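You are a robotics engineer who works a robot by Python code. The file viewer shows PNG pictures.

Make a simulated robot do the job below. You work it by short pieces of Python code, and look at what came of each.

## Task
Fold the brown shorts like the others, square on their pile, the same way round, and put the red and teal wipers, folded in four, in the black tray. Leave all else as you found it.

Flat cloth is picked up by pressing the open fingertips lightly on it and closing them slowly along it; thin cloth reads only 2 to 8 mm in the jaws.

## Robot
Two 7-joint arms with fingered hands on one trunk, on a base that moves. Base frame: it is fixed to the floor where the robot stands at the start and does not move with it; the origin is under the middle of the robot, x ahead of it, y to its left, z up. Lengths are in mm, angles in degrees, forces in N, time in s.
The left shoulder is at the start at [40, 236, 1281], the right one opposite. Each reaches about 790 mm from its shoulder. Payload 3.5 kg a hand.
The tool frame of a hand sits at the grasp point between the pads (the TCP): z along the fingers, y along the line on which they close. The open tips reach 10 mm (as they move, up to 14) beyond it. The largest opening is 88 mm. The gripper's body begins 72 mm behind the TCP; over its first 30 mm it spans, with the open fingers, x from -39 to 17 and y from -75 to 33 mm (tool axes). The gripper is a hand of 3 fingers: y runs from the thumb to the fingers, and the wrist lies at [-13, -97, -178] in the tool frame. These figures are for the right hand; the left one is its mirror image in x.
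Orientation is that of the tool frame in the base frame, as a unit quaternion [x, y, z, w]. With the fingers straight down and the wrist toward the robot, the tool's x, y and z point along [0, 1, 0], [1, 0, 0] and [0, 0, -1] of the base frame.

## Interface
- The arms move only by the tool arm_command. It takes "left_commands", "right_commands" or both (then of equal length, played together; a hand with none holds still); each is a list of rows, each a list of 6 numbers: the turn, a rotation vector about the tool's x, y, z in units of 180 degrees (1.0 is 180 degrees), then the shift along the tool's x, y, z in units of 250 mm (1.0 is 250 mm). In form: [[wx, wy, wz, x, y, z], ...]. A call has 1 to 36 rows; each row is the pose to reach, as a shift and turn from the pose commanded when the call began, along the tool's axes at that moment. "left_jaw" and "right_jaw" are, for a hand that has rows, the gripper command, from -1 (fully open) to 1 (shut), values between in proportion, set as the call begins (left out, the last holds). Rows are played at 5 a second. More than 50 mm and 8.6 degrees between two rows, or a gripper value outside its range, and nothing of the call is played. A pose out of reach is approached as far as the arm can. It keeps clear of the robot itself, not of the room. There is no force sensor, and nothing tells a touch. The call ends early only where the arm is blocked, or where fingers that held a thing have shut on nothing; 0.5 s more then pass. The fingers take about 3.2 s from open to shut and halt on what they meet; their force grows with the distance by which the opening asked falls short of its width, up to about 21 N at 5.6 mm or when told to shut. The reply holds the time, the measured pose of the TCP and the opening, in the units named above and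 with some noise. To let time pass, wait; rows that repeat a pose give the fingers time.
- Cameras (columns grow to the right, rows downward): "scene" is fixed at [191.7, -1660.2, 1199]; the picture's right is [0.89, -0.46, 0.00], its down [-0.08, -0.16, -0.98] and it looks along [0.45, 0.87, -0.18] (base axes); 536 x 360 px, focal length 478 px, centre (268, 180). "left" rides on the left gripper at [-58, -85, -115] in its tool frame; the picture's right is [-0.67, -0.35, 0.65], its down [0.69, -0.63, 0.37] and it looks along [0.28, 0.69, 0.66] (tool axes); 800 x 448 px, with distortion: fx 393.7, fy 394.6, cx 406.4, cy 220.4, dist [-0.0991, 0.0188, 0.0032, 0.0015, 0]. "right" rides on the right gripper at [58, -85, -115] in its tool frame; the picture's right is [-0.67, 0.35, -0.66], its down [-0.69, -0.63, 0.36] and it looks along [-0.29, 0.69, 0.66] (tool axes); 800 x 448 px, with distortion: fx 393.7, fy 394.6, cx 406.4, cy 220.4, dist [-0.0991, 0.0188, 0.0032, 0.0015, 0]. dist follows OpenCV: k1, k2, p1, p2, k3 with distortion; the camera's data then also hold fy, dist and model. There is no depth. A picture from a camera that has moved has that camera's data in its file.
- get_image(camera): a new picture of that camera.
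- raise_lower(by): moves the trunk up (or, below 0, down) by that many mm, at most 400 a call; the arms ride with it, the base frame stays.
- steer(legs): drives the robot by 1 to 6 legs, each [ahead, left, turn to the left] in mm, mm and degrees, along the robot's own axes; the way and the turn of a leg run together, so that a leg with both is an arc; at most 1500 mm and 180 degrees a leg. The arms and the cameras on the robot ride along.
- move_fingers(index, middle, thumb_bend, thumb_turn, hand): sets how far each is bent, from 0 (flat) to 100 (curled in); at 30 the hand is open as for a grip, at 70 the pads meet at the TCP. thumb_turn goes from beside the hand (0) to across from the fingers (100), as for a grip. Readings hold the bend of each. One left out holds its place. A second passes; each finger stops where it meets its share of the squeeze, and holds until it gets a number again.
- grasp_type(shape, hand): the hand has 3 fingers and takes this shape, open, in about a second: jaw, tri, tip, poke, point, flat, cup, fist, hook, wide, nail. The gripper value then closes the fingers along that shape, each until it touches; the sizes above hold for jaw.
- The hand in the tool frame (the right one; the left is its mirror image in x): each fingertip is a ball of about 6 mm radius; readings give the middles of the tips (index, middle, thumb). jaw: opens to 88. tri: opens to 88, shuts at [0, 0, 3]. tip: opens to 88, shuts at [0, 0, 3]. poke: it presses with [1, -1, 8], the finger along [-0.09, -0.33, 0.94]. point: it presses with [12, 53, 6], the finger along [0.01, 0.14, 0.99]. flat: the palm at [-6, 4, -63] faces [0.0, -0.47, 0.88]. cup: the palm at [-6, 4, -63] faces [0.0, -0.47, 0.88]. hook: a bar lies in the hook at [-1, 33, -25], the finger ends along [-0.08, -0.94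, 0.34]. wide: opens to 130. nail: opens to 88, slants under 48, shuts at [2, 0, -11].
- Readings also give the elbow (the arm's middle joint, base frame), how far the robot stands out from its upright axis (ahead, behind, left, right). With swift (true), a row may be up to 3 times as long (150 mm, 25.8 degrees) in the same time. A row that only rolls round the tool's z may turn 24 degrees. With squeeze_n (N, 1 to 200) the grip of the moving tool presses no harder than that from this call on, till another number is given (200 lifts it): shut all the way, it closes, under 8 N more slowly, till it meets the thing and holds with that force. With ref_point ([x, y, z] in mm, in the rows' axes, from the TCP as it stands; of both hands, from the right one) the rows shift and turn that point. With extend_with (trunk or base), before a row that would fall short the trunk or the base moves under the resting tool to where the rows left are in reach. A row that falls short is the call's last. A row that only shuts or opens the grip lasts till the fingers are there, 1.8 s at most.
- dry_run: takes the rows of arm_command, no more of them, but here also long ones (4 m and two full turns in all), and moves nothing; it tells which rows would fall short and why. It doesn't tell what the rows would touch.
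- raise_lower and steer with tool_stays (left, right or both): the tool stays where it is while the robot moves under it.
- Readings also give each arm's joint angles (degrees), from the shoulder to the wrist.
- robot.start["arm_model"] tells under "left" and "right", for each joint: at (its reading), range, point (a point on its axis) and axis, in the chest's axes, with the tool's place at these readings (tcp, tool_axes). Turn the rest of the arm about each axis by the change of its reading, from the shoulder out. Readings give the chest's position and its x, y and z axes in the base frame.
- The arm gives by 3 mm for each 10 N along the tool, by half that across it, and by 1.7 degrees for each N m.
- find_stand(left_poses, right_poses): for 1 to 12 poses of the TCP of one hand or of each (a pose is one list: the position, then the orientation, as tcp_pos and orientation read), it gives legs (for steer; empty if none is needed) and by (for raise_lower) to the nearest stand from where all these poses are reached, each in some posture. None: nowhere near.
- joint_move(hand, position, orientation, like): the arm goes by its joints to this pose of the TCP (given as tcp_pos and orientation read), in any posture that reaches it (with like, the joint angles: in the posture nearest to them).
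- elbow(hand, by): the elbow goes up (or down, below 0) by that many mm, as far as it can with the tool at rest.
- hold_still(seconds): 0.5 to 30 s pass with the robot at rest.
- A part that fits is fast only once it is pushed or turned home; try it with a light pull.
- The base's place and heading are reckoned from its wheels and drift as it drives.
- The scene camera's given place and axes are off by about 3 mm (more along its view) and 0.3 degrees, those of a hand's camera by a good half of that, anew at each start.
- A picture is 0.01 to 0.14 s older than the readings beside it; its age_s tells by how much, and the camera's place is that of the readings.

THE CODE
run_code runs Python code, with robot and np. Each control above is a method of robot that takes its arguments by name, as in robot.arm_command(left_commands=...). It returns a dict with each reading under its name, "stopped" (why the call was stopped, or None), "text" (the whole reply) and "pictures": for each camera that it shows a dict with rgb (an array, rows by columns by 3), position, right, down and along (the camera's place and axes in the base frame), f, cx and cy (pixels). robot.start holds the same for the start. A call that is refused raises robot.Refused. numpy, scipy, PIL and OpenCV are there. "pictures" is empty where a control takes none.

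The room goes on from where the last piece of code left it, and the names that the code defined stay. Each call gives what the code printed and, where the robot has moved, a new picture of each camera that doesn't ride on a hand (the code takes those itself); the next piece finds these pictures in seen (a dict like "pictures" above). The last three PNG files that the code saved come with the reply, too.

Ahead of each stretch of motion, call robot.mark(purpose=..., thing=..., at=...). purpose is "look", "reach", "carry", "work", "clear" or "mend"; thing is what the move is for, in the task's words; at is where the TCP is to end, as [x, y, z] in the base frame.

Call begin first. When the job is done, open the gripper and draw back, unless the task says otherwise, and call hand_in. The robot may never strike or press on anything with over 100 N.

Request:
begin()

```text
The code runs in /workdir/runs/start0.
clock: 0.0
left_tcp_pos: [280.7, 6.3, 1039.6]
left_orientation: [0.707, 0.707, 0.001, -0.001]
left_finger_gap: 87.8
left_shape: jaw
left_bend: [30.0, 30.0, 30.0, 97.0]
left_fingertips: [[-4.4, 49.7, 1.2], [9.5, 50.3, 2.1], [-0.4, -50.4, 1.4]]
left_joint angles: [74.0, 24.0, -78.5, 137.8, 154.4, 155.9, -129.6]
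left_elbow: [330.0, 266.0, 1199.0]
right_tcp_pos: [352.4, -415.1, 1006.9]
right_orientation: [0.707, 0.707, 0.002, -0.001]
right_finger_gap: 87.5
right_shape: jaw
right_bend: [30.0, 30.0, 30.0, 97.0]
right_fingertips: [[5.9, 49.2, 1.8], [-8.8, 49.9, 3.5], [-0.8, -50.7, 1.5]]
right_joint angles: [-29.2, 105.5, 2.7, 126.1, 57.4, -36.5, 70.8]
right_elbow: [35.0, -533.0, 1339.0]
trunk travel left (down, up): [-343.0, 111.0]
robot x, y, heading: [2.9, -3.4, 0.1]
stands out: [420.0, 230.0, 330.0, 610.0]
chest position: [-17.8, -2.0, 1268.1]
chest axes: [[0.9994, 0.0001, -0.036], [0.0, 1.0, 0.0015], [0.036, -0.0015, 0.9994]]
at 0 s; pictures: scene
```

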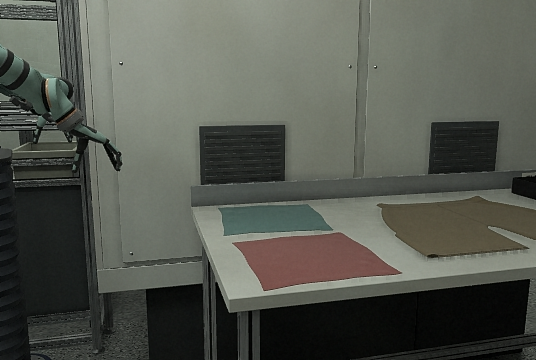

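```python
from PIL import Image
import json
print(robot.start.keys())
print(robot.start['arm_model'])
for c in ['scene','left','right']:
    r=robot.get_image(camera=c)
    p=r['pictures'][c]
    print(c,{k:v for k,v in p.items() if k!='rgb'})
    im=Image.fromarray(p['rgb'])
    if c=='scene': im=im.resize((1608,1080),Image.LANCZOS)
    im.save(c+'.png')
print(r['text'])
```

```text
dict_keys(['stopped', 'text', 'clock', 'left_tcp_pos', 'left_orientation', 'left_finger_gap', 'left_shape', 'left_bend', 'left_fingertips', 'left_joint angles', 'left_elbow', 'right_tcp_pos', 'right_orientation', 'right_finger_gap', 'right_shape', 'right_bend', 'right_fingertips', 'right_joint angles', 'right_elbow', 'trunk travel left (down, up)', 'robot x, y, heading', 'stands out', 'chest position', 'chest axes', 'pictures', 'arm_model'])
{'left': {'at': [74.01, 24.02, -78.45, 137.81, 154.37, 155.9, -129.55], 'range': [[-66.0, 170.0], [-23.0, 147.0], [-147.0, 147.0], [2.0, 144.0], [-164.0, 164.0], [-164.0, 164.0], [-172.0, 172.0]], 'point': [[38.2, 175.0, 0.9], [57.3, 238.1, 14.6], [143.6, 255.6, -5.7], [349.7, 268.3, -57.0], [317.3, 178.0, -57.1], [201.7, 22.5, -42.0], [236.4, 22.4, -84.7]], 'axis': [[0.0004, -0.9558, -0.294], [0.2741, -0.2827, 0.9192], [-0.9548, -0.194, 0.2251], [-0.2456, 0.089, -0.9653], [0.595, 0.7999, -0.0777], [0.2027, 0.5529, 0.8082], [-0.6308, 0.0017, 0.776]], 'slides': [False, False, False, False, False, False, False], 'tcp': [305.0, 9.5, -216.1], 'tool_axes': [[0.0002, 1.0, -0.002], [0.9993, -0.0001, 0.0367], [0.0367, -0.002, -0.9993]]}, 'right': {'at': [-29.18, 105.53, 2.73, 126.13, 57.42, -36.54, 70.85], 'range': [[-66.0, 170.0], [-23.0, 147.0], [-147.0, 147.0], [2.0, 144.0], [-164.0, 164.0], [-164.0, 164.0], [-172.0, 172.0]], 'point': [[38.2, -171.1, 1.4], [28.4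, -237.7, 3.9], [27.1, -324.6, 28.5], [49.9, -531.2, 73.8], [131.8, -513.9, 26.9], [274.2, -424.7, -70.8], [308.9, -424.7, -113.5]], 'axis': [[-0.0005, -0.9549, 0.297], [-0.8738, 0.1448, 0.4643], [-0.0146, -0.962, 0.2727], [0.444, 0.2382, 0.8638], [0.7322, 0.4593, -0.503], [0.9501, -0.2837, 0.1296], [0.6322, 0.0, -0.7748]], 'slides': [False, False, False, False, False, False, False], 'tcp': [377.8, -412.0, -244.8], 'tool_axes': [[-0.0004, 1.0, -0.0003], [0.9993, 0.0004, 0.0385], [0.0385, -0.0003, -0.9993]]}}
scene {'position': array([  191.7, -1660.2,  1199. ]), 'right': array([ 0.8893, -0.4573,  0.    ]), 'down': array([-0.0822, -0.1599, -0.9837]), 'along': array([ 0.4498,  0.8748, -0.1798]), 'f': 478.3, 'cx': 268.0, 'cy': 180.0, 'age_s': 0.033}
left {'position': array([ 196. ,  -52.1, 1155.4]), 'right': array([-0.3475, -0.6699, -0.6562]), 'down': array([-0.6302,  0.685 , -0.3655]), 'along': array([ 0.6944,  0.2865, -0.6602]), 'f': 393.7, 'cx': 406.4, 'cy': 220.4, 'fy': 394.6, 'dist': array([-0.0991,  0.0188,  0.0032,  0.0015,  0.    ]), 'model': 'radial', 'age_s': 0.047}
right {'position': array([ 267. , -357.5, 1121.7]), 'right': array([ 0.3482, -0.6707,  0.6549]), 'down': array([-0.6275, -0.6858, -0.3687]), 'along': array([ 0.6964, -0.2825, -0.6596]), 'f': 393.7, 'cx': 406.4, 'cy': 220.4, 'fy': 394.6, 'dist': array([-0.0991,  0.0188,  0.0032,  0.0015,  0.    ]), 'model': 'radial', 'age_s': 0.04}
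taken
at 0 s; pictures: scene.png, left.png, right.png
```

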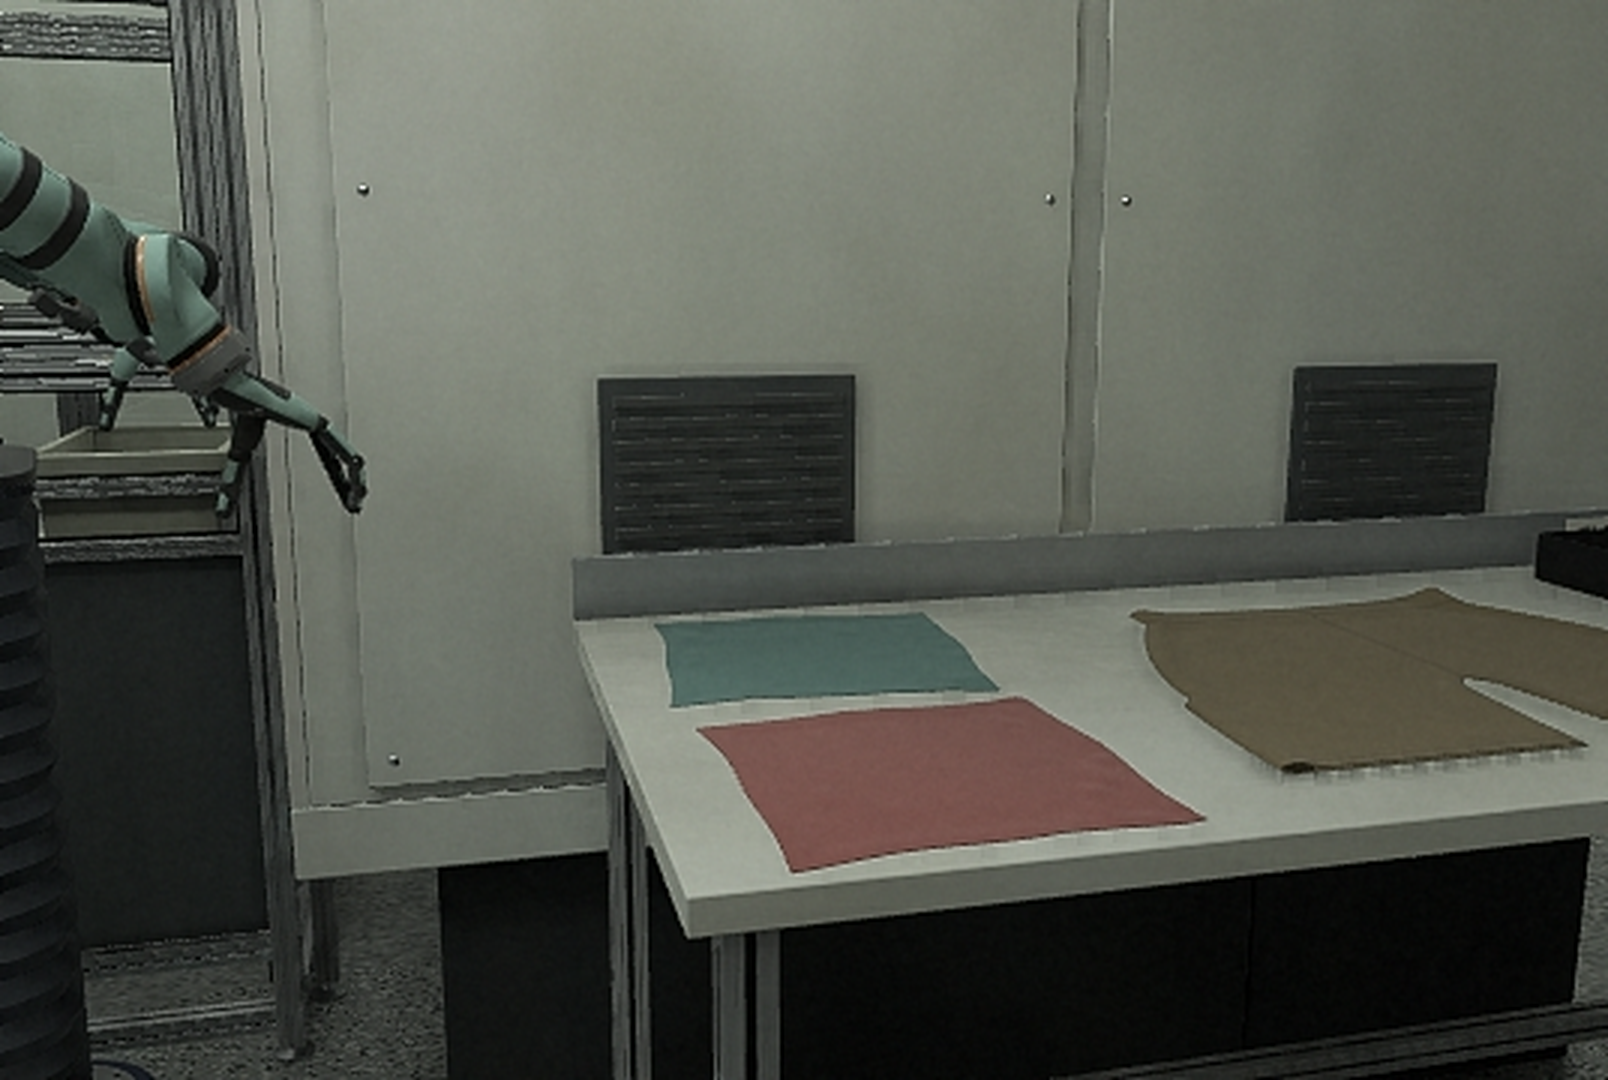

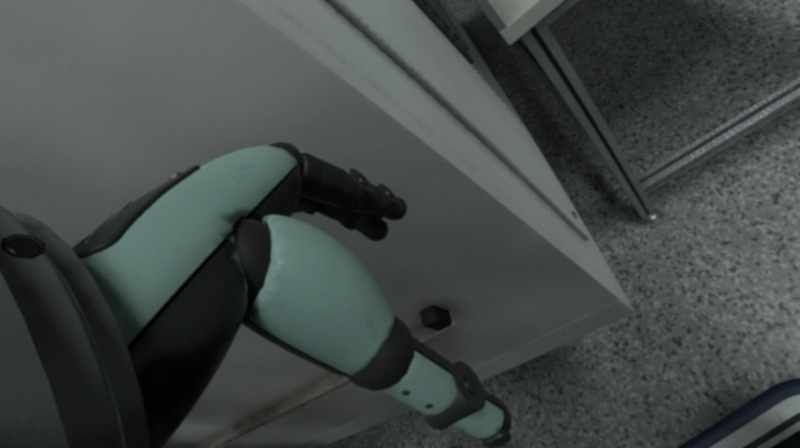

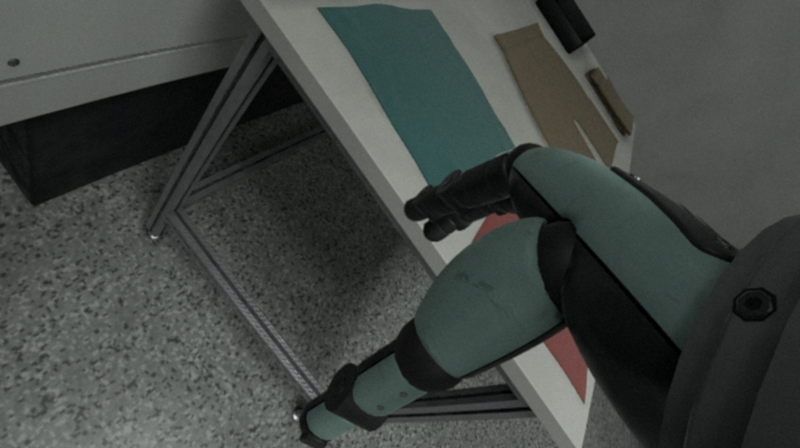

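```python
import cv2
from scipy.spatial.transform import Rotation as Rot
P0={c:robot.get_image(camera=c)['pictures'][c] for c in ['scene','left','right']}
def ray(p,u,v):
    if 'dist' in p and p.get('dist') is not None:
        K=np.array([[p['f'],0,p['cx']],[0,p['fy'],p['cy']],[0,0,1.]])
        x,y=cv2.undistortPointsIter(np.array([[[u,v]]],float),K,np.array(p['dist']),None,None,(3,100,1e-9))[0,0]
    else:
        x,y=(u-p['cx'])/p['f'],(v-p['cy'])/p['f']
    d=np.array(p['right'])*x+np.array(p['down'])*y+np.array(p['along'])
    return np.array(p['position'],float),d/np.linalg.norm(d)
def onz(p,u,v,z):
    o,d=ray(p,u,v); return o+d*(z-o[2])/d[2]
def tri(*obs):
    A=np.zeros((3,3));b=np.zeros(3);rs=[]
    for p,u,v in obs:
        o,d=ray(p,u,v);M=np.eye(3)-np.outer(d,d);A+=M;b+=M@o;rs.append((o,M))
    X=np.linalg.solve(A,b)
    return X,[float(np.linalg.norm(M@(X-o))) for o,M in rs]
def proj(p,X):
    X=np.atleast_2d(np.array(X,float))-np.array(p['position'])
    z=X@np.array(p['along']);x=X@np.array(p['right'])/z;y=X@np.array(p['down'])/z
    if p.get('dist') is not None:
        k1,k2,p1,p2,k3=p['dist'];r2=x*x+y*y;f=1+k1*r2+k2*r2*r2
        xd=x*f+2*p1*x*y+p2*(r2+2*x*x);yd=y*f+p1*(r2+2*y*y)+2*p2*x*y
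        u=xd*p['f']+p['cx'];v=yd*p['fy']+p['cy']
        bad=(r2>2.5)
    else:
        u=x*p['f']+p['cx'];v=y*p['f']+p['cy'];bad=np.zeros(len(u),bool)
    u[(z<=0)|bad]=-1e4
    return np.stack([u,v],1)
def crop(p,box,s,name,gain=1.0):
    a=np.clip(p['rgb'].astype(float)*gain,0,255).astype(np.uint8)
    im=Image.fromarray(a).crop(box); im=im.resize((im.width*s,im.height*s),Image.BICUBIC); im.save(name)
np.set_printoptions(precision=1,suppress=True)
S,R_,L_=P0['scene'],P0['right'],P0['left']
print('teal far-left',tri((S,654/3-.33,625/3-.33),(R_,318,8)))
print('teal far-right',tri((S,925/3-.33,614/3-.33),(R_,431,10)))
print('red near-left',tri((S,792/3-.33,872/3-.33),(R_,586,403)))
print('shorts',tri((S,1131/3-.33,614/3-.33),(R_,494,36)))
print('shorts',tri((S,1433/3-.33,589/3-.33),(R_,537,24)))
print('crotch',tri((S,1464/3-.33,679/3-.33),(R_,575,121)))
crop(R_,(470,0,670,200),5,'a.png',1.6)
```

```text
teal far-left (array([ 740.9, -230.6,  826.3]), [1.3992669740453356, 1.3992669740455068])
teal far-right (array([1032.8, -319.3,  825.5]), [1.5186726711445455, 1.518672671144625])
red near-left (array([ 583.1, -881.8,  823.6]), [0.8494447031167475, 0.8494447031166948])
shorts (array([1218.5, -450.1,  831.7]), [2.7324952099751645, 2.7324952099747684])
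shorts (array([1590.8, -540.2,  841.5]), [1.5548302814705472, 1.5548302814703663])
crotch (array([1342.2, -781.5,  827.7]), [0.035249066409974494, 0.035249066409633815])
at 0 s; pictures: a.png
```

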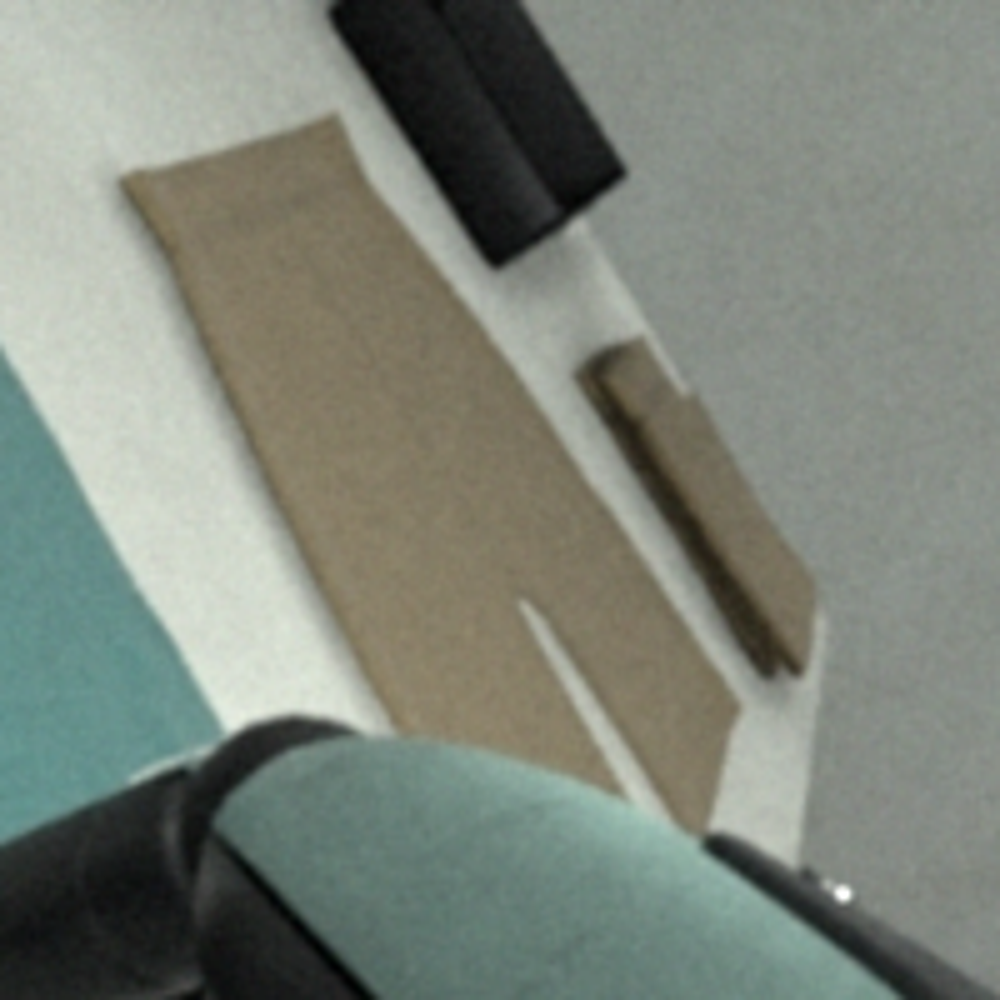

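```python
from PIL import ImageDraw
ZT=823
for n,(u,v) in dict(nl=(688,898),fl=(577,621),nr=(1607,798),fr=(1533,566)).items():
    print(n,onz(S,u/3-.33,v/3-.33,ZT))
def ortho(p,x0,x1,y0,y1,z,s=1.0,grid=100,gain=1.4,T=None):
    xs=np.arange(x0,x1,1/s);ys=np.arange(y1,y0,-1/s)
    X,Y=np.meshgrid(xs,ys);pts=np.stack([X.ravel(),Y.ravel(),np.full(X.size,z)],1)
    if T is not None: pts=T(pts)
    uv=proj(p,pts).astype(np.float32)
    im=cv2.remap(p['rgb'],uv[:,0].reshape(X.shape),uv[:,1].reshape(X.shape),cv2.INTER_CUBIC)
    im=Image.fromarray(np.clip(im*float(gain),0,255).astype(np.uint8))
    if grid:
        d=ImageDraw.Draw(im,'RGBA')
        for x in range(int(np.ceil(x0/grid))*grid,int(x1),grid):
            d.line([((x-x0)*s,0),((x-x0)*s,im.height)],fill=(255,255,0,70));d.text(((x-x0)*s+2,2),str(x),fill=(255,255,0))
        for y in range(int(np.ceil(y0/grid))*grid,int(y1),grid):
            d.line([(0,(y1-y)*s),(im.width,(y1-y)*s)],fill=(255,255,0,70));d.text((2,(y1-y)*s+2),str(y),fill=(255,255,0))
    return im
ortho(S,400,2300,-1500,0,ZT,0.7).save('a.png')
ortho(R_,400,2300,-1500,0,ZT,0.7).save('b.png')
```

```text
nl [ 507.7 -887.7  823. ]
fl [ 678.7 -156.3  823. ]
nr [ 1176.2 -1036.5   823. ]
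fr [1909.1 -438.3  823. ]
at 0 s; pictures: a.png, b.png
```

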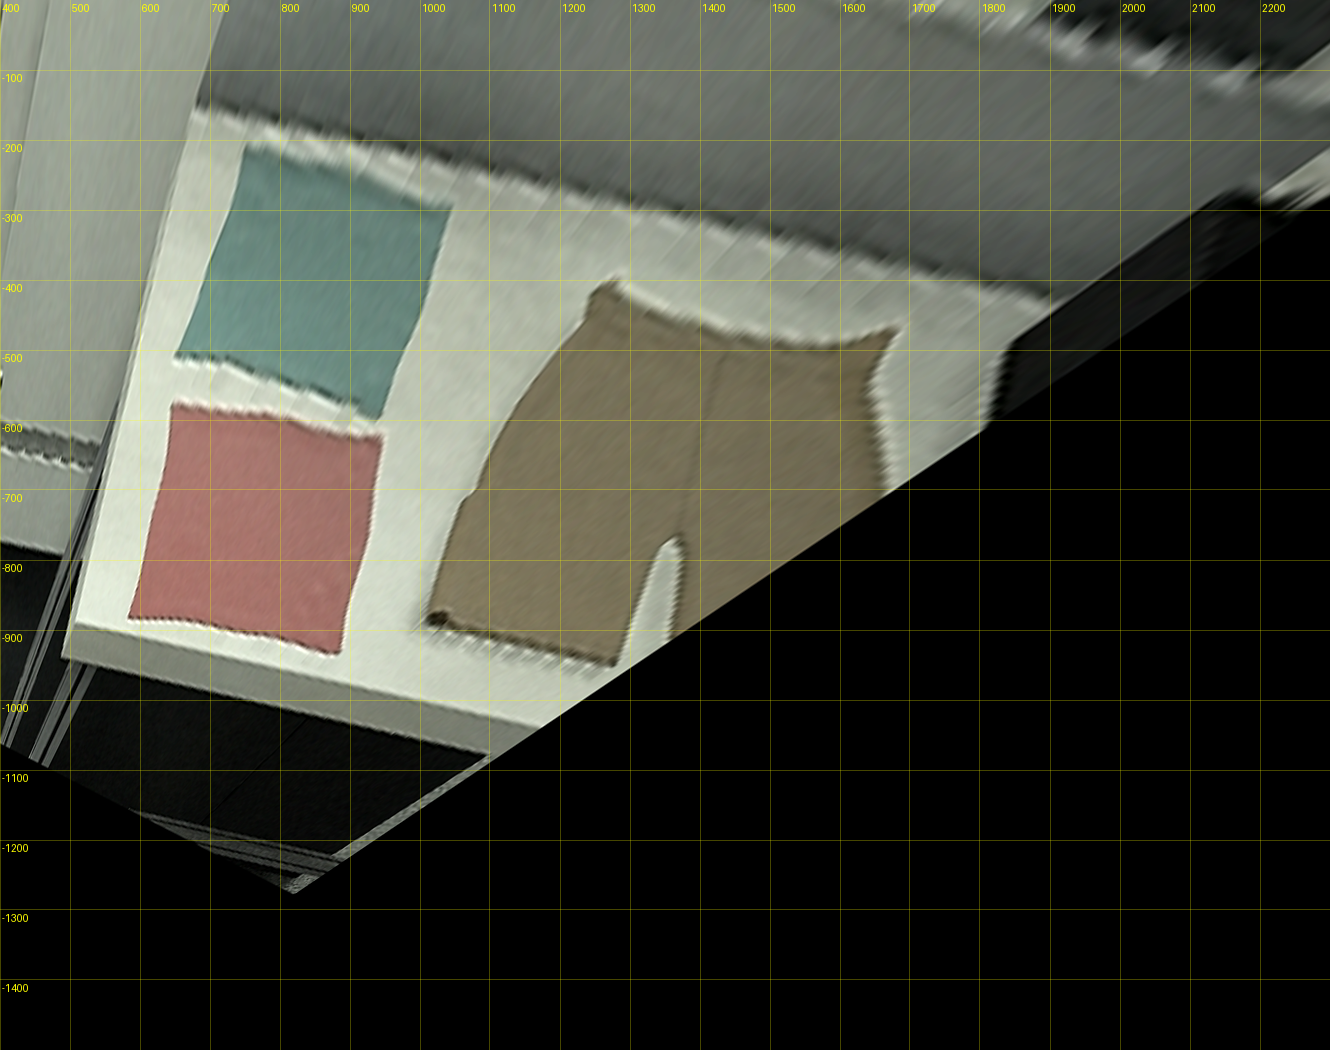

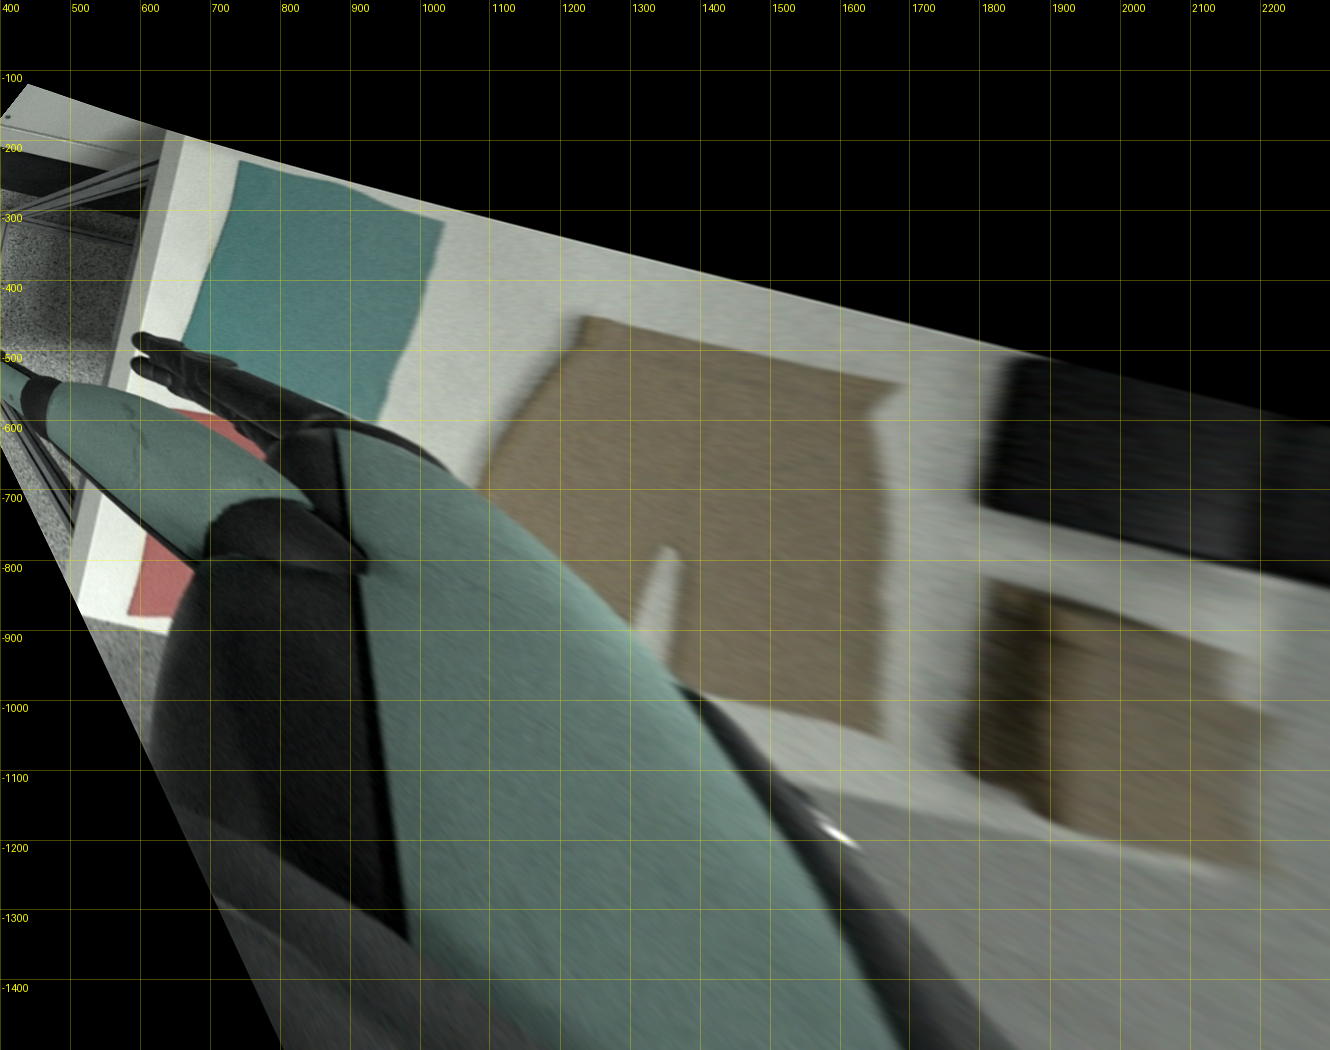

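```python
print('wall corner bottom',tri((S,296/3-.33,878/3-.33),(L_,631,308)))
print('wall screw',tri((S,393/3-.33,761/3-.33),(R_,13,62),(L_,575,214)))
print('table far-left bottom corner L', onz(L_,509,45,ZT-28))
print('far leg foot',tri((L_,651,217),(R_,154,236)))
print('near leg foot',onz(R_,298,415,10))
for uv in [(685,446),(730,410),(770,388),(799,379)]:
    print('base',[onz(L_,*uv,z) for z in (100,200,300)])
for uv in [(90,1062),(130,1068),(152,1079)]:
    print('baseS',[onz(S,uv[0]/3,uv[1]/3,z) for z in (100,200,300)])
crop(S,(0,180,268,360),5,'a.png',2.0)
crop(L_,(400,0,800,448),3,'b.png',1.8)
crop(R_,(0,0,600,448),2,'c.png',1.8)
```

```text
wall corner bottom (array([383.6, -25.6, 528.2]), [3.942071688705929, 3.942071688705903])
wall screw (array([488.2, -61.4, 660.2]), [0.39850484207130926, 0.7554653779603466, 0.4795811096633041])
table far-left bottom corner L [ 676.1 -163.7  795. ]
far leg foot (array([ 710.9, -215.8,   -7.7]), [0.4522111938831564, 0.45221119388313635])
near leg foot [ 568.  -830.7   10. ]
base [array([229.9,  97.9, 100. ]), array([226.6,  83.7, 200. ]), array([223.4,  69.5, 300. ])]
base [array([239.6, -19. , 100. ]), array([235.5, -22.1, 200. ]), array([231.3, -25.3, 300. ])]
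base [array([ 233.3, -104.7,  100. ]), array([229.7, -99.7, 200. ]), array([226.2, -94.7, 300. ])]
base [array([ 219.8, -154.5,  100. ]), array([ 217.6, -144.8,  200. ]), array([ 215.3, -135.1,  300. ])]
baseS [array([145.5, 474.2, 100. ]), array([149.7, 279.9, 200. ]), array([153.9,  85.7, 300. ])]
baseS [array([195.4, 430.7, 100. ]), array([195.1, 240.5, 200. ]), array([194.7,  50.2, 300. ])]
baseS [array([221.4, 385.5, 100. ]), array([218.7, 199.4, 200. ]), array([216. ,  13.3, 300. ])]
at 0 s; pictures: a.png, b.png, c.png
```

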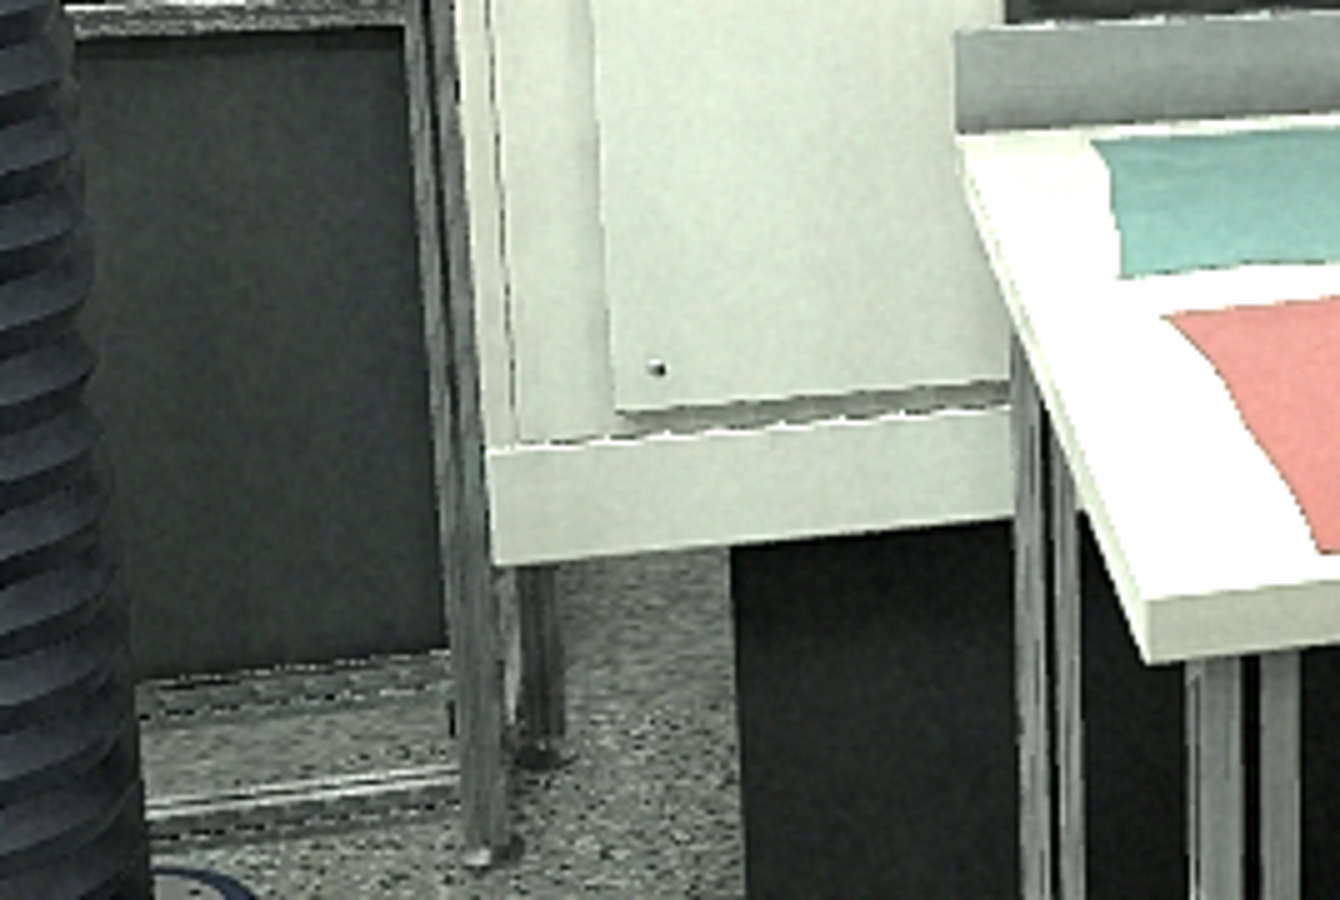

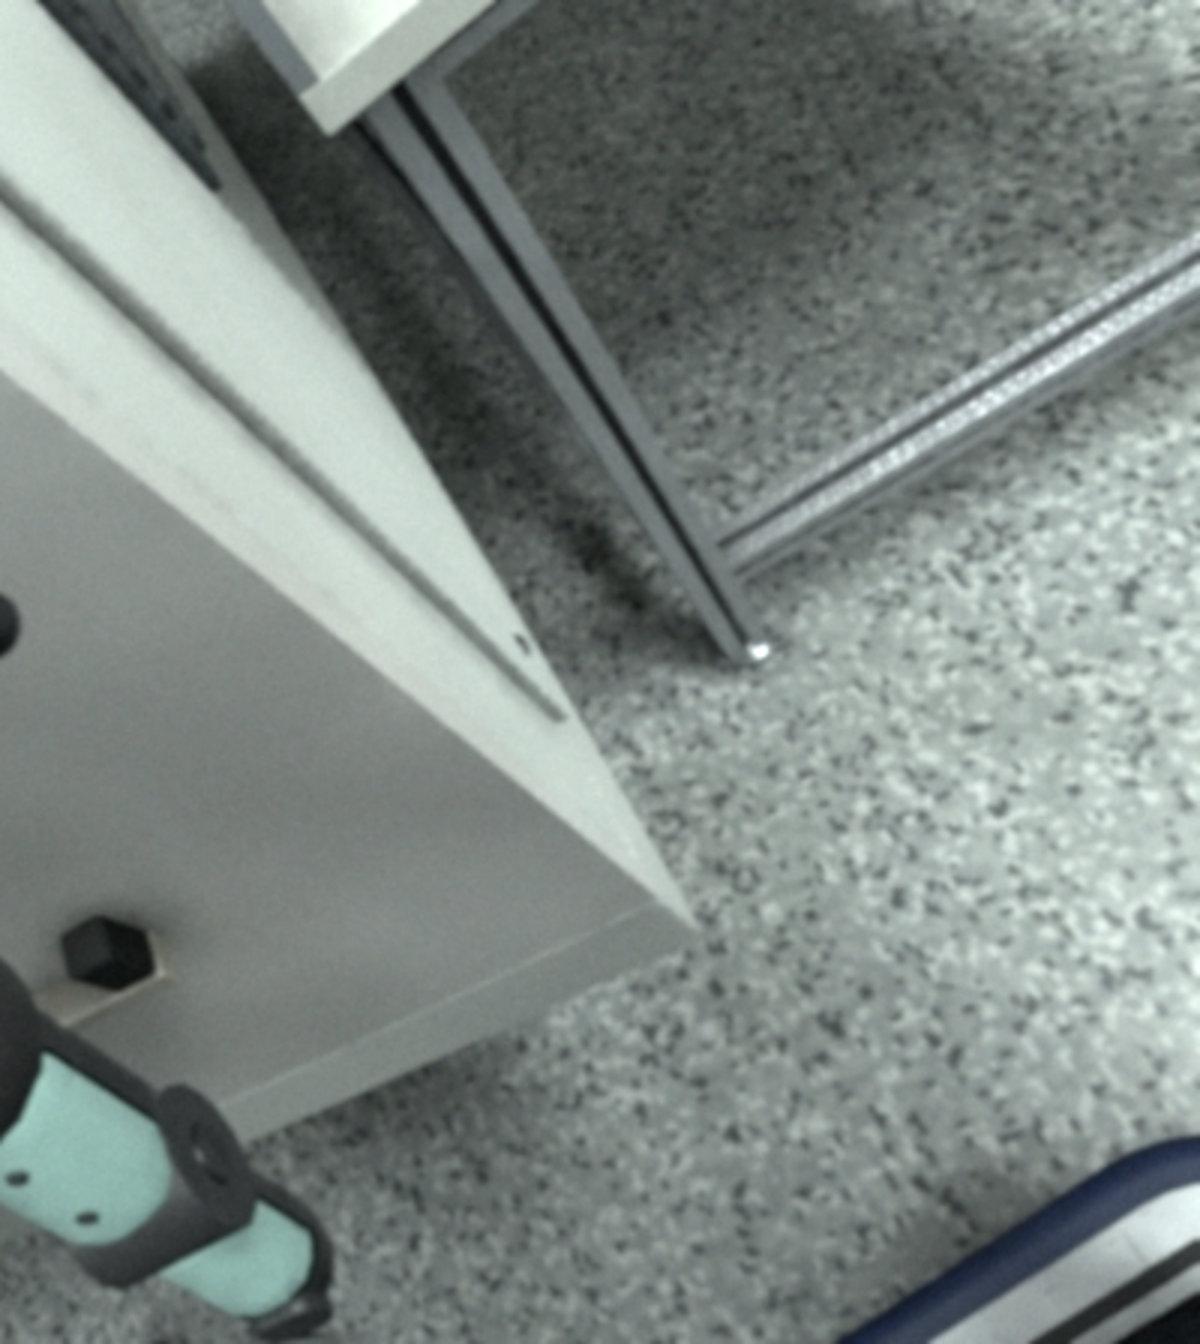

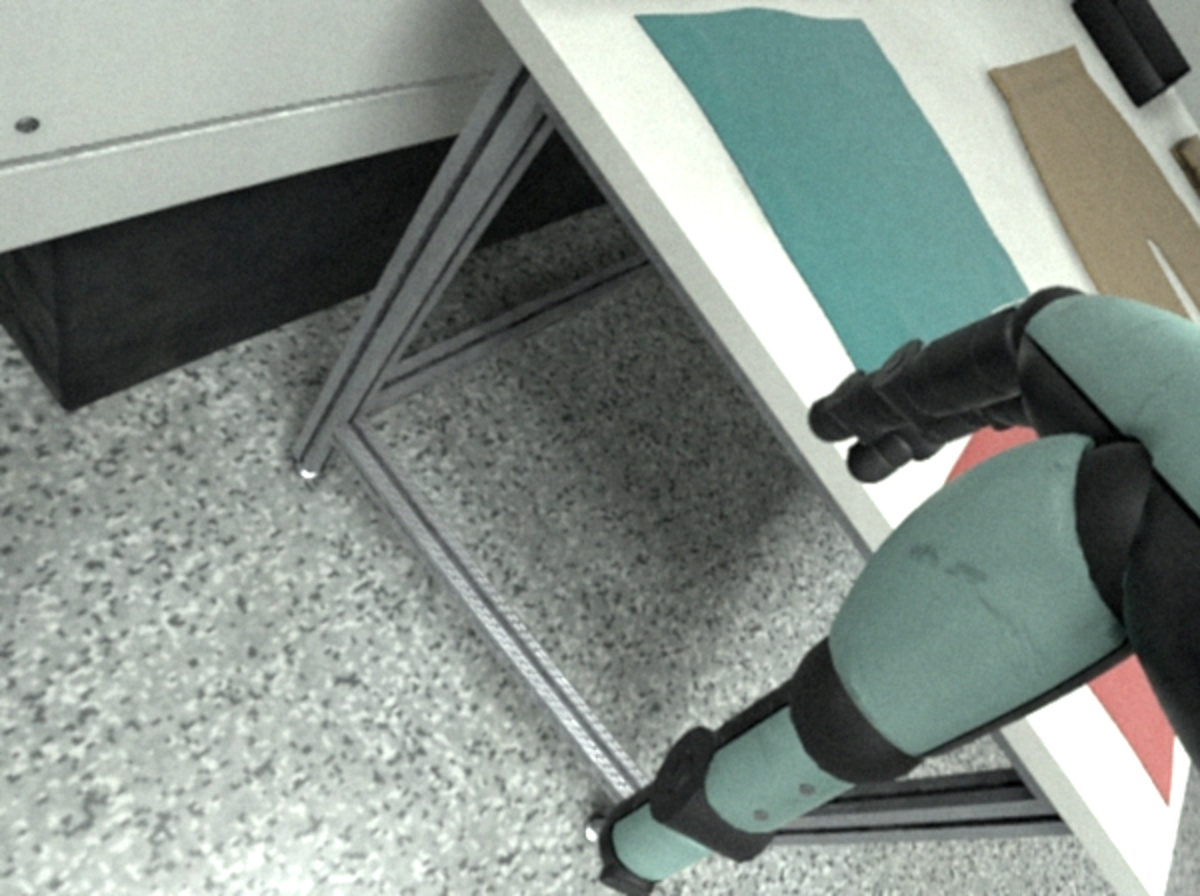

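```python
TH=np.radians(-12.75); O=np.array([508.,-888.,0])
RT=Rot.from_euler('z',TH).as_matrix()
def W(p): return np.asarray(p,float)@RT.T+O      # table->base
def Tb(p): return (np.asarray(p,float)-O)@RT     # base->table
def on_y(p,u,v,y):
    o,d=ray(p,u,v); return o+d*(y-o[1])/d[1]
for uv in [(12,152),(16,200),(22,280),(29,355)]: print('column',on_y(S,*uv,-40))
def on_v(p,u,v,vv):
    o,d=ray(p,u,v); o=Tb(o); d=d@RT; return o+d*(vv-o[1])/d[1]
print('guard',on_v(S,573/3,560/3,750),on_v(S,1533/3,510/3,750))
print('wall',Tb([383.6,-25.6,528]),Tb([488.2,-61.4,660]))
for n,(u,v) in dict(nl=(688,898),fl=(577,621),nr=(1607,798),fr=(1533,566)).items():
    print(n,Tb(onz(S,u/3-.33,v/3-.33,ZT)))
print('robot',Tb([2.9,-3.4,0]))
def Rdown(yaw,pitch=0,roll=0):
    # yaw: direction of tool y in the table frame (deg); pitch>0: fingers point toward tool y
    B=np.array([[0,1,0],[1,0,0],[0,0,-1.]]).T
    return RT@Rot.from_euler('z',yaw,degrees=True).as_matrix()@B@Rot.from_euler('x',-pitch,degrees=True).as_matrix()@Rot.from_euler('y',roll,degrees=True).as_matrix()
def pose(p,R): return list(map(float,W(p)))+list(map(float,Rot.from_matrix(R).as_quat()))
r=robot.find_stand(left_poses=[pose([370,680,830],Rdown(0)),pose([90,680,830],Rdown(0))],right_poses=[pose([370,420,830],Rdown(0)),pose([90,420,830],Rdown(0))])
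print(r['text'])
r=robot.find_stand(left_poses=[pose([600,580,830],Rdown(90)),pose([500,110,830],Rdown(90))],right_poses=[pose([980,580,830],Rdown(90)),pose([1150,110,830],Rdown(90))])
print(r['text'])
r=robot.dry_run(right_commands=[[0,0,0,0,0.4,0.4],[0,0,0,0,1.2,0.7],[0,0,0,0,1.8,0.7]])
print(r)
ortho(S,-100,1400,-100,850,ZT,1,T=W).save('a.png')
ortho(R_,-100,1800,-100,850,ZT+1,0.8,T=W).save('b.png')
```

```text
column [ 161.   -40.  1023.6]
column [159.3 -40.  876.2]
column [154.4 -40.  618.9]
column [153.5 -40.  362.1]
guard [  3.5 750.  891.6] [1262.8  750.   897. ]
wall [-311.7  813.7  528. ] [-201.7  801.8  660. ]
nl [ -0.3   0.3 823. ]
fl [  5.  751.3 823. ]
nr [684.5   2.7 823. ]
fr [1267.3  747.8  823. ]
robot [-687.9  751.3    0. ]
legs: [[300.0, -450.0, 0.0]]
by: -300.0
legs: None
by: None
{'stopped': None, 'text': 'right hand would fall short: row 2, 3 (row 2: the arm is stretched; short by 22.0 mm and 0.0 degrees; the last pose is in reach with the trunk moved by -300.0 mm; with extend_with the robot looks for a place from which the rows are in reach)\nright fingertips at the last pose, as now bent (base frame): [[851.0, -409.0, 833.0], [852.0, -423.0, 832.0], [752.0, -414.0, 834.0]]', 'right hand would fall short': 'row 2, 3 (row 2: the arm is stretched; short by 22.0 mm and 0.0 degrees; the last pose is in reach with the trunk moved by -300.0 mm; with extend_with the robot looks for a place from which the rows are in reach)', 'right fingertips at the last pose, as now bent (base frame)': [[851.0, -409.0, 833.0], [852.0, -423.0, 832.0], [752.0, -414.0, 834.0]], 'pictures': {}}
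at 0 s; pictures: scene, a.png, b.png
```

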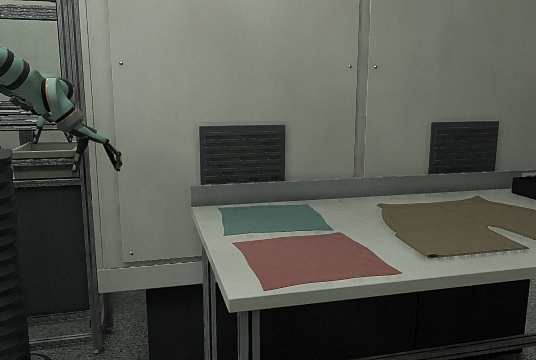

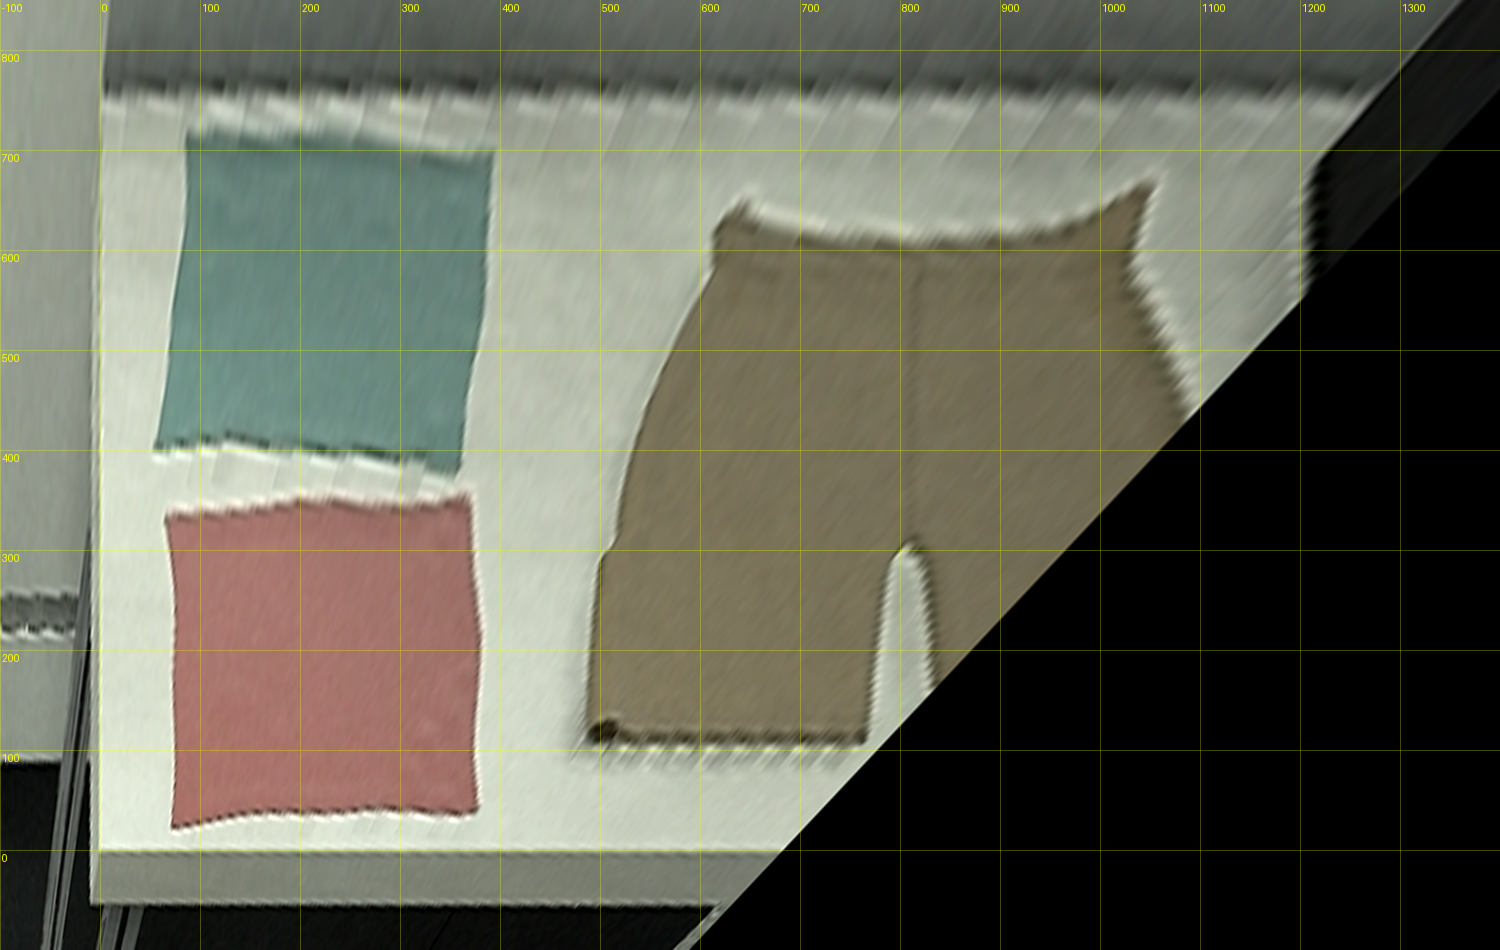

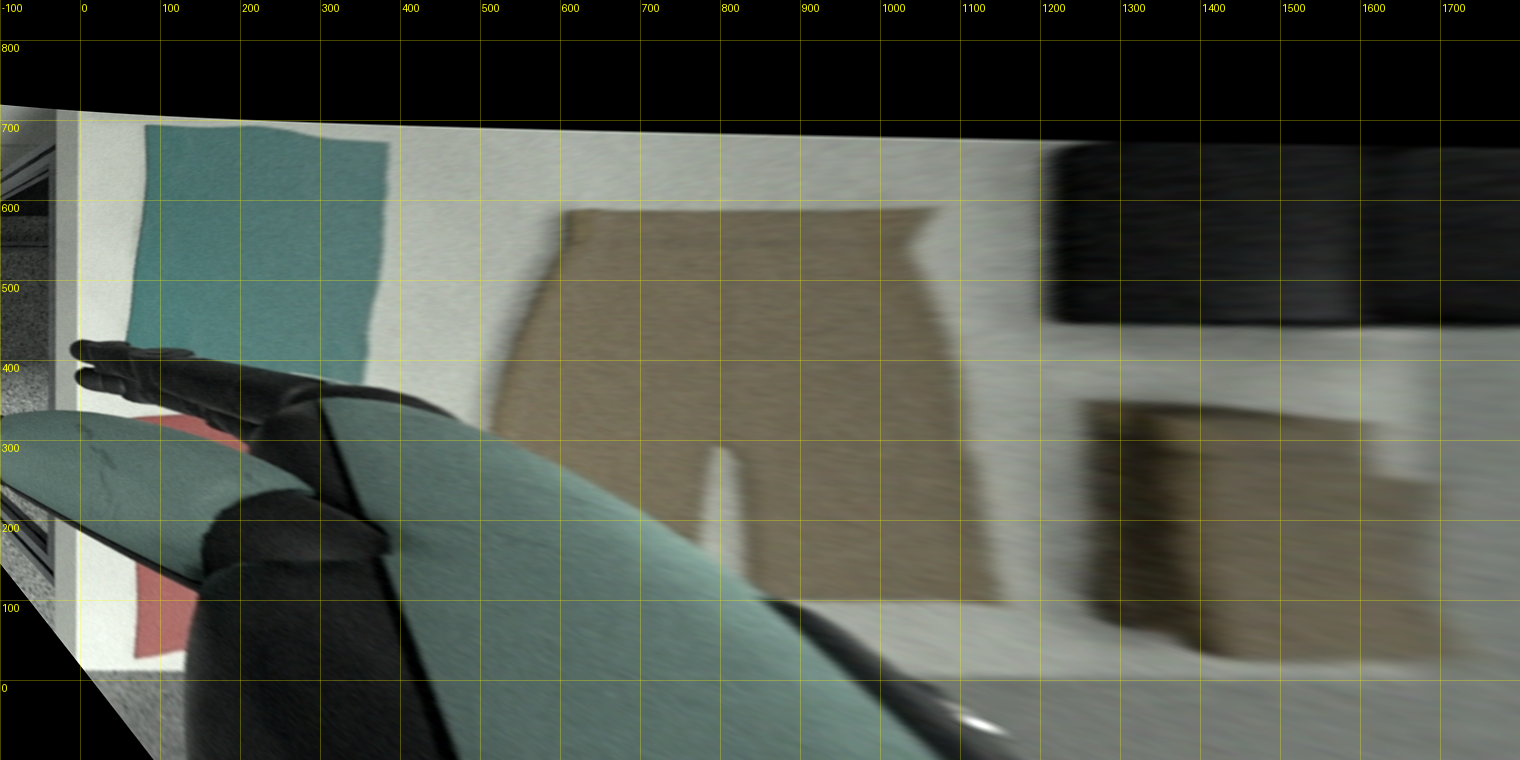

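```python
from scipy.optimize import least_squares
AM=robot.start['arm_model']
def fk(h,q):
    m=AM[h];R=np.eye(3);t=np.zeros(3);pts=[]
    for i in range(7):
        a=np.array(m['axis'][i]);a=a/np.linalg.norm(a);p=np.array(m['point'][i])
        pts.append(R@p+t)
        th=np.radians(q[i]-m['at'][i]);K=np.array([[0,-a[2],a[1]],[a[2],0,-a[0]],[-a[1],a[0],0]])
        Ri=np.eye(3)+np.sin(th)*K+(1-np.cos(th))*K@K
        t=R@(p-Ri@p)+t;R=R@Ri
    return R@np.array(m['tcp'])+t,R@np.array(m['tool_axes']).T,np.array(pts)
def chest(r): return np.array(r['chest position']),np.array(r['chest axes']).T
def ik(h,p,R,C,q0,w=1e-3):
    pc=C[1].T@(p-C[0]);Rc=C[1].T@R
    lo,hi=np.array(AM[h]['range']).T
    def f(q):
        a,b,_=fk(h,q)
        return np.r_[a-pc,Rot.from_matrix(Rc.T@b).as_rotvec()*300,w*(q-q0)]
    s=least_squares(f,np.clip(q0,lo+3.1,hi-3.1),bounds=(lo+3,hi-3),max_nfev=60)
    pts=fk(h,s.x)[2]@C[1].T+C[0]
    return s.x,np.linalg.norm(s.fun[:6]),pts
C0=chest(robot.start)
for h in('left','right'):
    a,b,pts=fk(h,robot.start[h+'_joint angles']);print(h,C0[1]@a+C0[0],(pts@C0[1].T+C0[0]))
def chest_at(u,v,hd,dz=0,pitch=-2,dx=-20):
    Rb=RT@Rot.from_euler('z',hd,degrees=True).as_matrix()
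    return W([u,v,0])+Rb@np.array([dx,0,1268+dz]),Rb@Rot.from_euler('y',pitch,degrees=True).as_matrix()
rng=np.random.default_rng(0)
C=chest_at(-260,330,0,-150,5,30)
for tgt in ([360,665,832],[100,670,832]):
    sols=[]
    for k in range(40):
        lo,hi=np.array(AM['left']['range']).T
        q,e,pts=ik('left',W(tgt),Rdown(0),C,rng.uniform(lo,hi))
        if e<1: sols.append((Tb(pts[3]),q))
    print(tgt)
    for e,q in sorted(sols,key=lambda s:s[0][2]): print(e,q)
```

```text
left [ 279.     8.  1040.8] [[  20.4  173.  1267.9]
 [  40.   236.1 1281. ]
 [ 125.5  253.6 1257.6]
 [ 329.6  266.3 1198.8]
 [ 297.2  176.  1199.7]
 [ 182.2   20.5 1218.7]
 [ 215.3   20.5 1174.7]]
right [ 350.8 -413.8 1008.9] [[  20.4 -173.1 1267.9]
 [  10.7 -239.7 1270.6]
 [  10.3 -326.6 1295.1]
 [  34.6 -533.3 1339.1]
 [ 114.8 -516.  1289.3]
 [ 253.6 -426.8 1186.6]
 [ 286.7 -426.7 1142.6]]
[360, 665, 832]
[ -1.4 676.9 897.8] [ 35.5  24.4   7.   86.1  50.5 -97.6  31.7]
[ -2.3 682.8 900.1] [ 35.4  25.7   5.5  86.1  51.5 -96.9  32.7]
[ -4.2 697.  906.4] [ 35.2  29.    1.8  86.1  53.7 -95.   35.2]
[ 37.8 529.2 911. ] [ 49.7  -5.2  47.4  87.  137.2 101.6 115.6]
[ -7.4 745.4 940.8] [ 36.4  41.7 -12.9  86.2  61.  -86.3  43.5]
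[ -2.6 786.4 999.7] [ 43.   55.8 -33.6  86.6  67.5 -72.9  51.7]
[   5.1  799.6 1042.6] [ 51.   63.1 -49.7  87.1  70.3 -63.4  56.3]
[   8.   801.5 1055.8] [ 54.   64.8 -55.1  87.2  70.9 -60.4  57.6]
[  13.2  802.5 1076.7] [  59.5   67.1  -64.2   87.4 -138.    55.8 -149.9]
[  15.2  802.3 1084.2] [  61.6   67.8  -67.6   87.5 -136.7   54.  -148.1]
[ 107.5  452.4 1097. ] [ 97.3  -9.2 123.3  87.2 -27.8 -69.5 -58.3]
[  20.2  800.7 1101.2] [ 66.8  69.  -75.8  87.6  72.2 -50.   62.3]
[  21.   800.3 1104. ] [ 67.7  69.2 -77.1  87.6  72.3 -49.4  62.6]
[  22.4  799.5 1108.5] [ 69.2  69.4 -79.4  87.6  72.3 -48.3  63.1]
[ 118.   476.1 1154.3] [107.2  -0.1 141.8  86.7 110.8  56.4  76.6]
[ 118.3  477.7 1156.8] [107.6   0.4 142.7  86.7 -39.7 -55.7 -74.1]
[  40.1  782.4 1157.5] [  86.2   68.9 -105.5   87.6 -126.4   35.8 -128.9]
[ 118.5  478.5 1158. ] [107.7   0.6 143.   86.7 110.6  55.5  76.1]
[  61.7  747.7 1202.3] [ 101.9   62.6 -131.4   87.  -123.5   21.7 -110.4]
[  70.5  729.7 1216.5] [ 106.5   58.9 -140.3   86.8   62.3  -16.2   88.7]
[  74.3  721.  1221.9] [ 108.2   57.1 -144.    86.7   58.3  -13.8   94. ]
[100, 670, 832]
[-240.6  742.2  869.9] [ -10.3   33.1   13.7  141.    66.8 -106.4   49. ]
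[-240.7  742.4  870. ] [ -10.3   33.2   13.7  141.    66.8 -106.4   49. ]
[-243.3  761.   884.6] [ -11.4   37.8   12.   140.9   66.2 -102.6   51.3]
[-244.8  785.4  907.2] [-12.7  44.2   9.8 140.8  65.2 -97.3  54.6]
[-243.2  811.7  937.6] [-13.9  52.2   7.  140.8  63.5 -90.9  58.8]
[-241.8  819.9  948.7] [-14.3  54.9   6.1 140.7  62.9 -88.7  60.3]
[-185.2  874.6 1111. ] [-10.9  91.2 -12.8 141.   48.5 -61.2  85.6]
[-183.1  874.5 1114.8] [-10.3  92.  -13.8 141.   48.  -60.6  86.4]
[-183.1  874.5 1114.8] [-10.3  92.  -13.8 141.   48.  -60.6  86.4]
[-183.1  874.5 1114.8] [-10.3  92.  -13.8 141.   48.  -60.6  86.4]
[-100.7  831.7 1232.3] [-55.4 124.6  19.5 137.9  23.6 -45.2 122.8]
[ -98.5  830.  1234.5] [-54.5 125.3  18.3 137.9  22.9 -45.  123.9]
[ -69.5  802.7 1260.5] [-47.9 134.5   8.  138.4  13.3 -43.7 139.4]
at 0 s; pictures: none, as the robot has not moved
```

```python
for x in (600,640,680,720,760,800,840,880,920):
    r=robot.dry_run(right_commands=[[0,0,0,(-200+415)/250,(x-352.4)/250,(1007-832)/250]])
    print(x,r['text'].split('\n')[0][:300])
```

```text
600 every row is in reach
640 every row is in reach
680 right hand would fall short: row 1 (row 1: the arm is stretched; short by 17.0 mm and 0.0 degrees; the last pose is in reach with the trunk moved by -100.0 mm; with extend_with the robot looks for a place from which the rows are in reach)
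720 right hand would fall short: row 1 (row 1: the arm is stretched; short by 58.0 mm and 0.0 degrees; the last pose is in reach with the trunk moved by -150.0 mm; with extend_with the robot looks for a place from which the rows are in reach)
760 right hand would fall short: row 1 (row 1: the arm is stretched; short by 97.0 mm and 0.0 degrees; the last pose is in reach with the trunk moved by -250.0 mm; with extend_with the robot looks for a place from which the rows are in reach)
800 right hand would fall short: row 1 (row 1: the arm is stretched; short by 137.0 mm and 0.0 degrees; the last pose is in reach with the trunk moved by -300.0 mm; with extend_with the robot looks for a place from which the rows are in reach)
840 right hand would fall short: row 1 (row 1: the arm is stretched; short by 176.0 mm and 0.0 degrees; the last pose is in reach with the trunk moved by -300.0 mm; with extend_with the robot looks for a place from which the rows are in reach)
880 right hand would fall short: row 1 (row 1: the arm is stretched; short by 216.0 mm and 0.0 degrees; no clear posture reaches the last pose from here; it does with the base 100.0 mm ahead and 0.0 to the left and the trunk moved by -300.0; with extend_with the robot looks for a place from which the ro
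920 right hand would fall short: row 1 (row 1: the arm is stretched; short by 255.0 mm and 0.0 degrees; no clear posture reaches the last pose from here; it does with the base 200.0 mm ahead and 0.0 to the left and the trunk moved by -150.0; with extend_with the robot looks for a place from which the ro
at 0 s; pictures: scene
```

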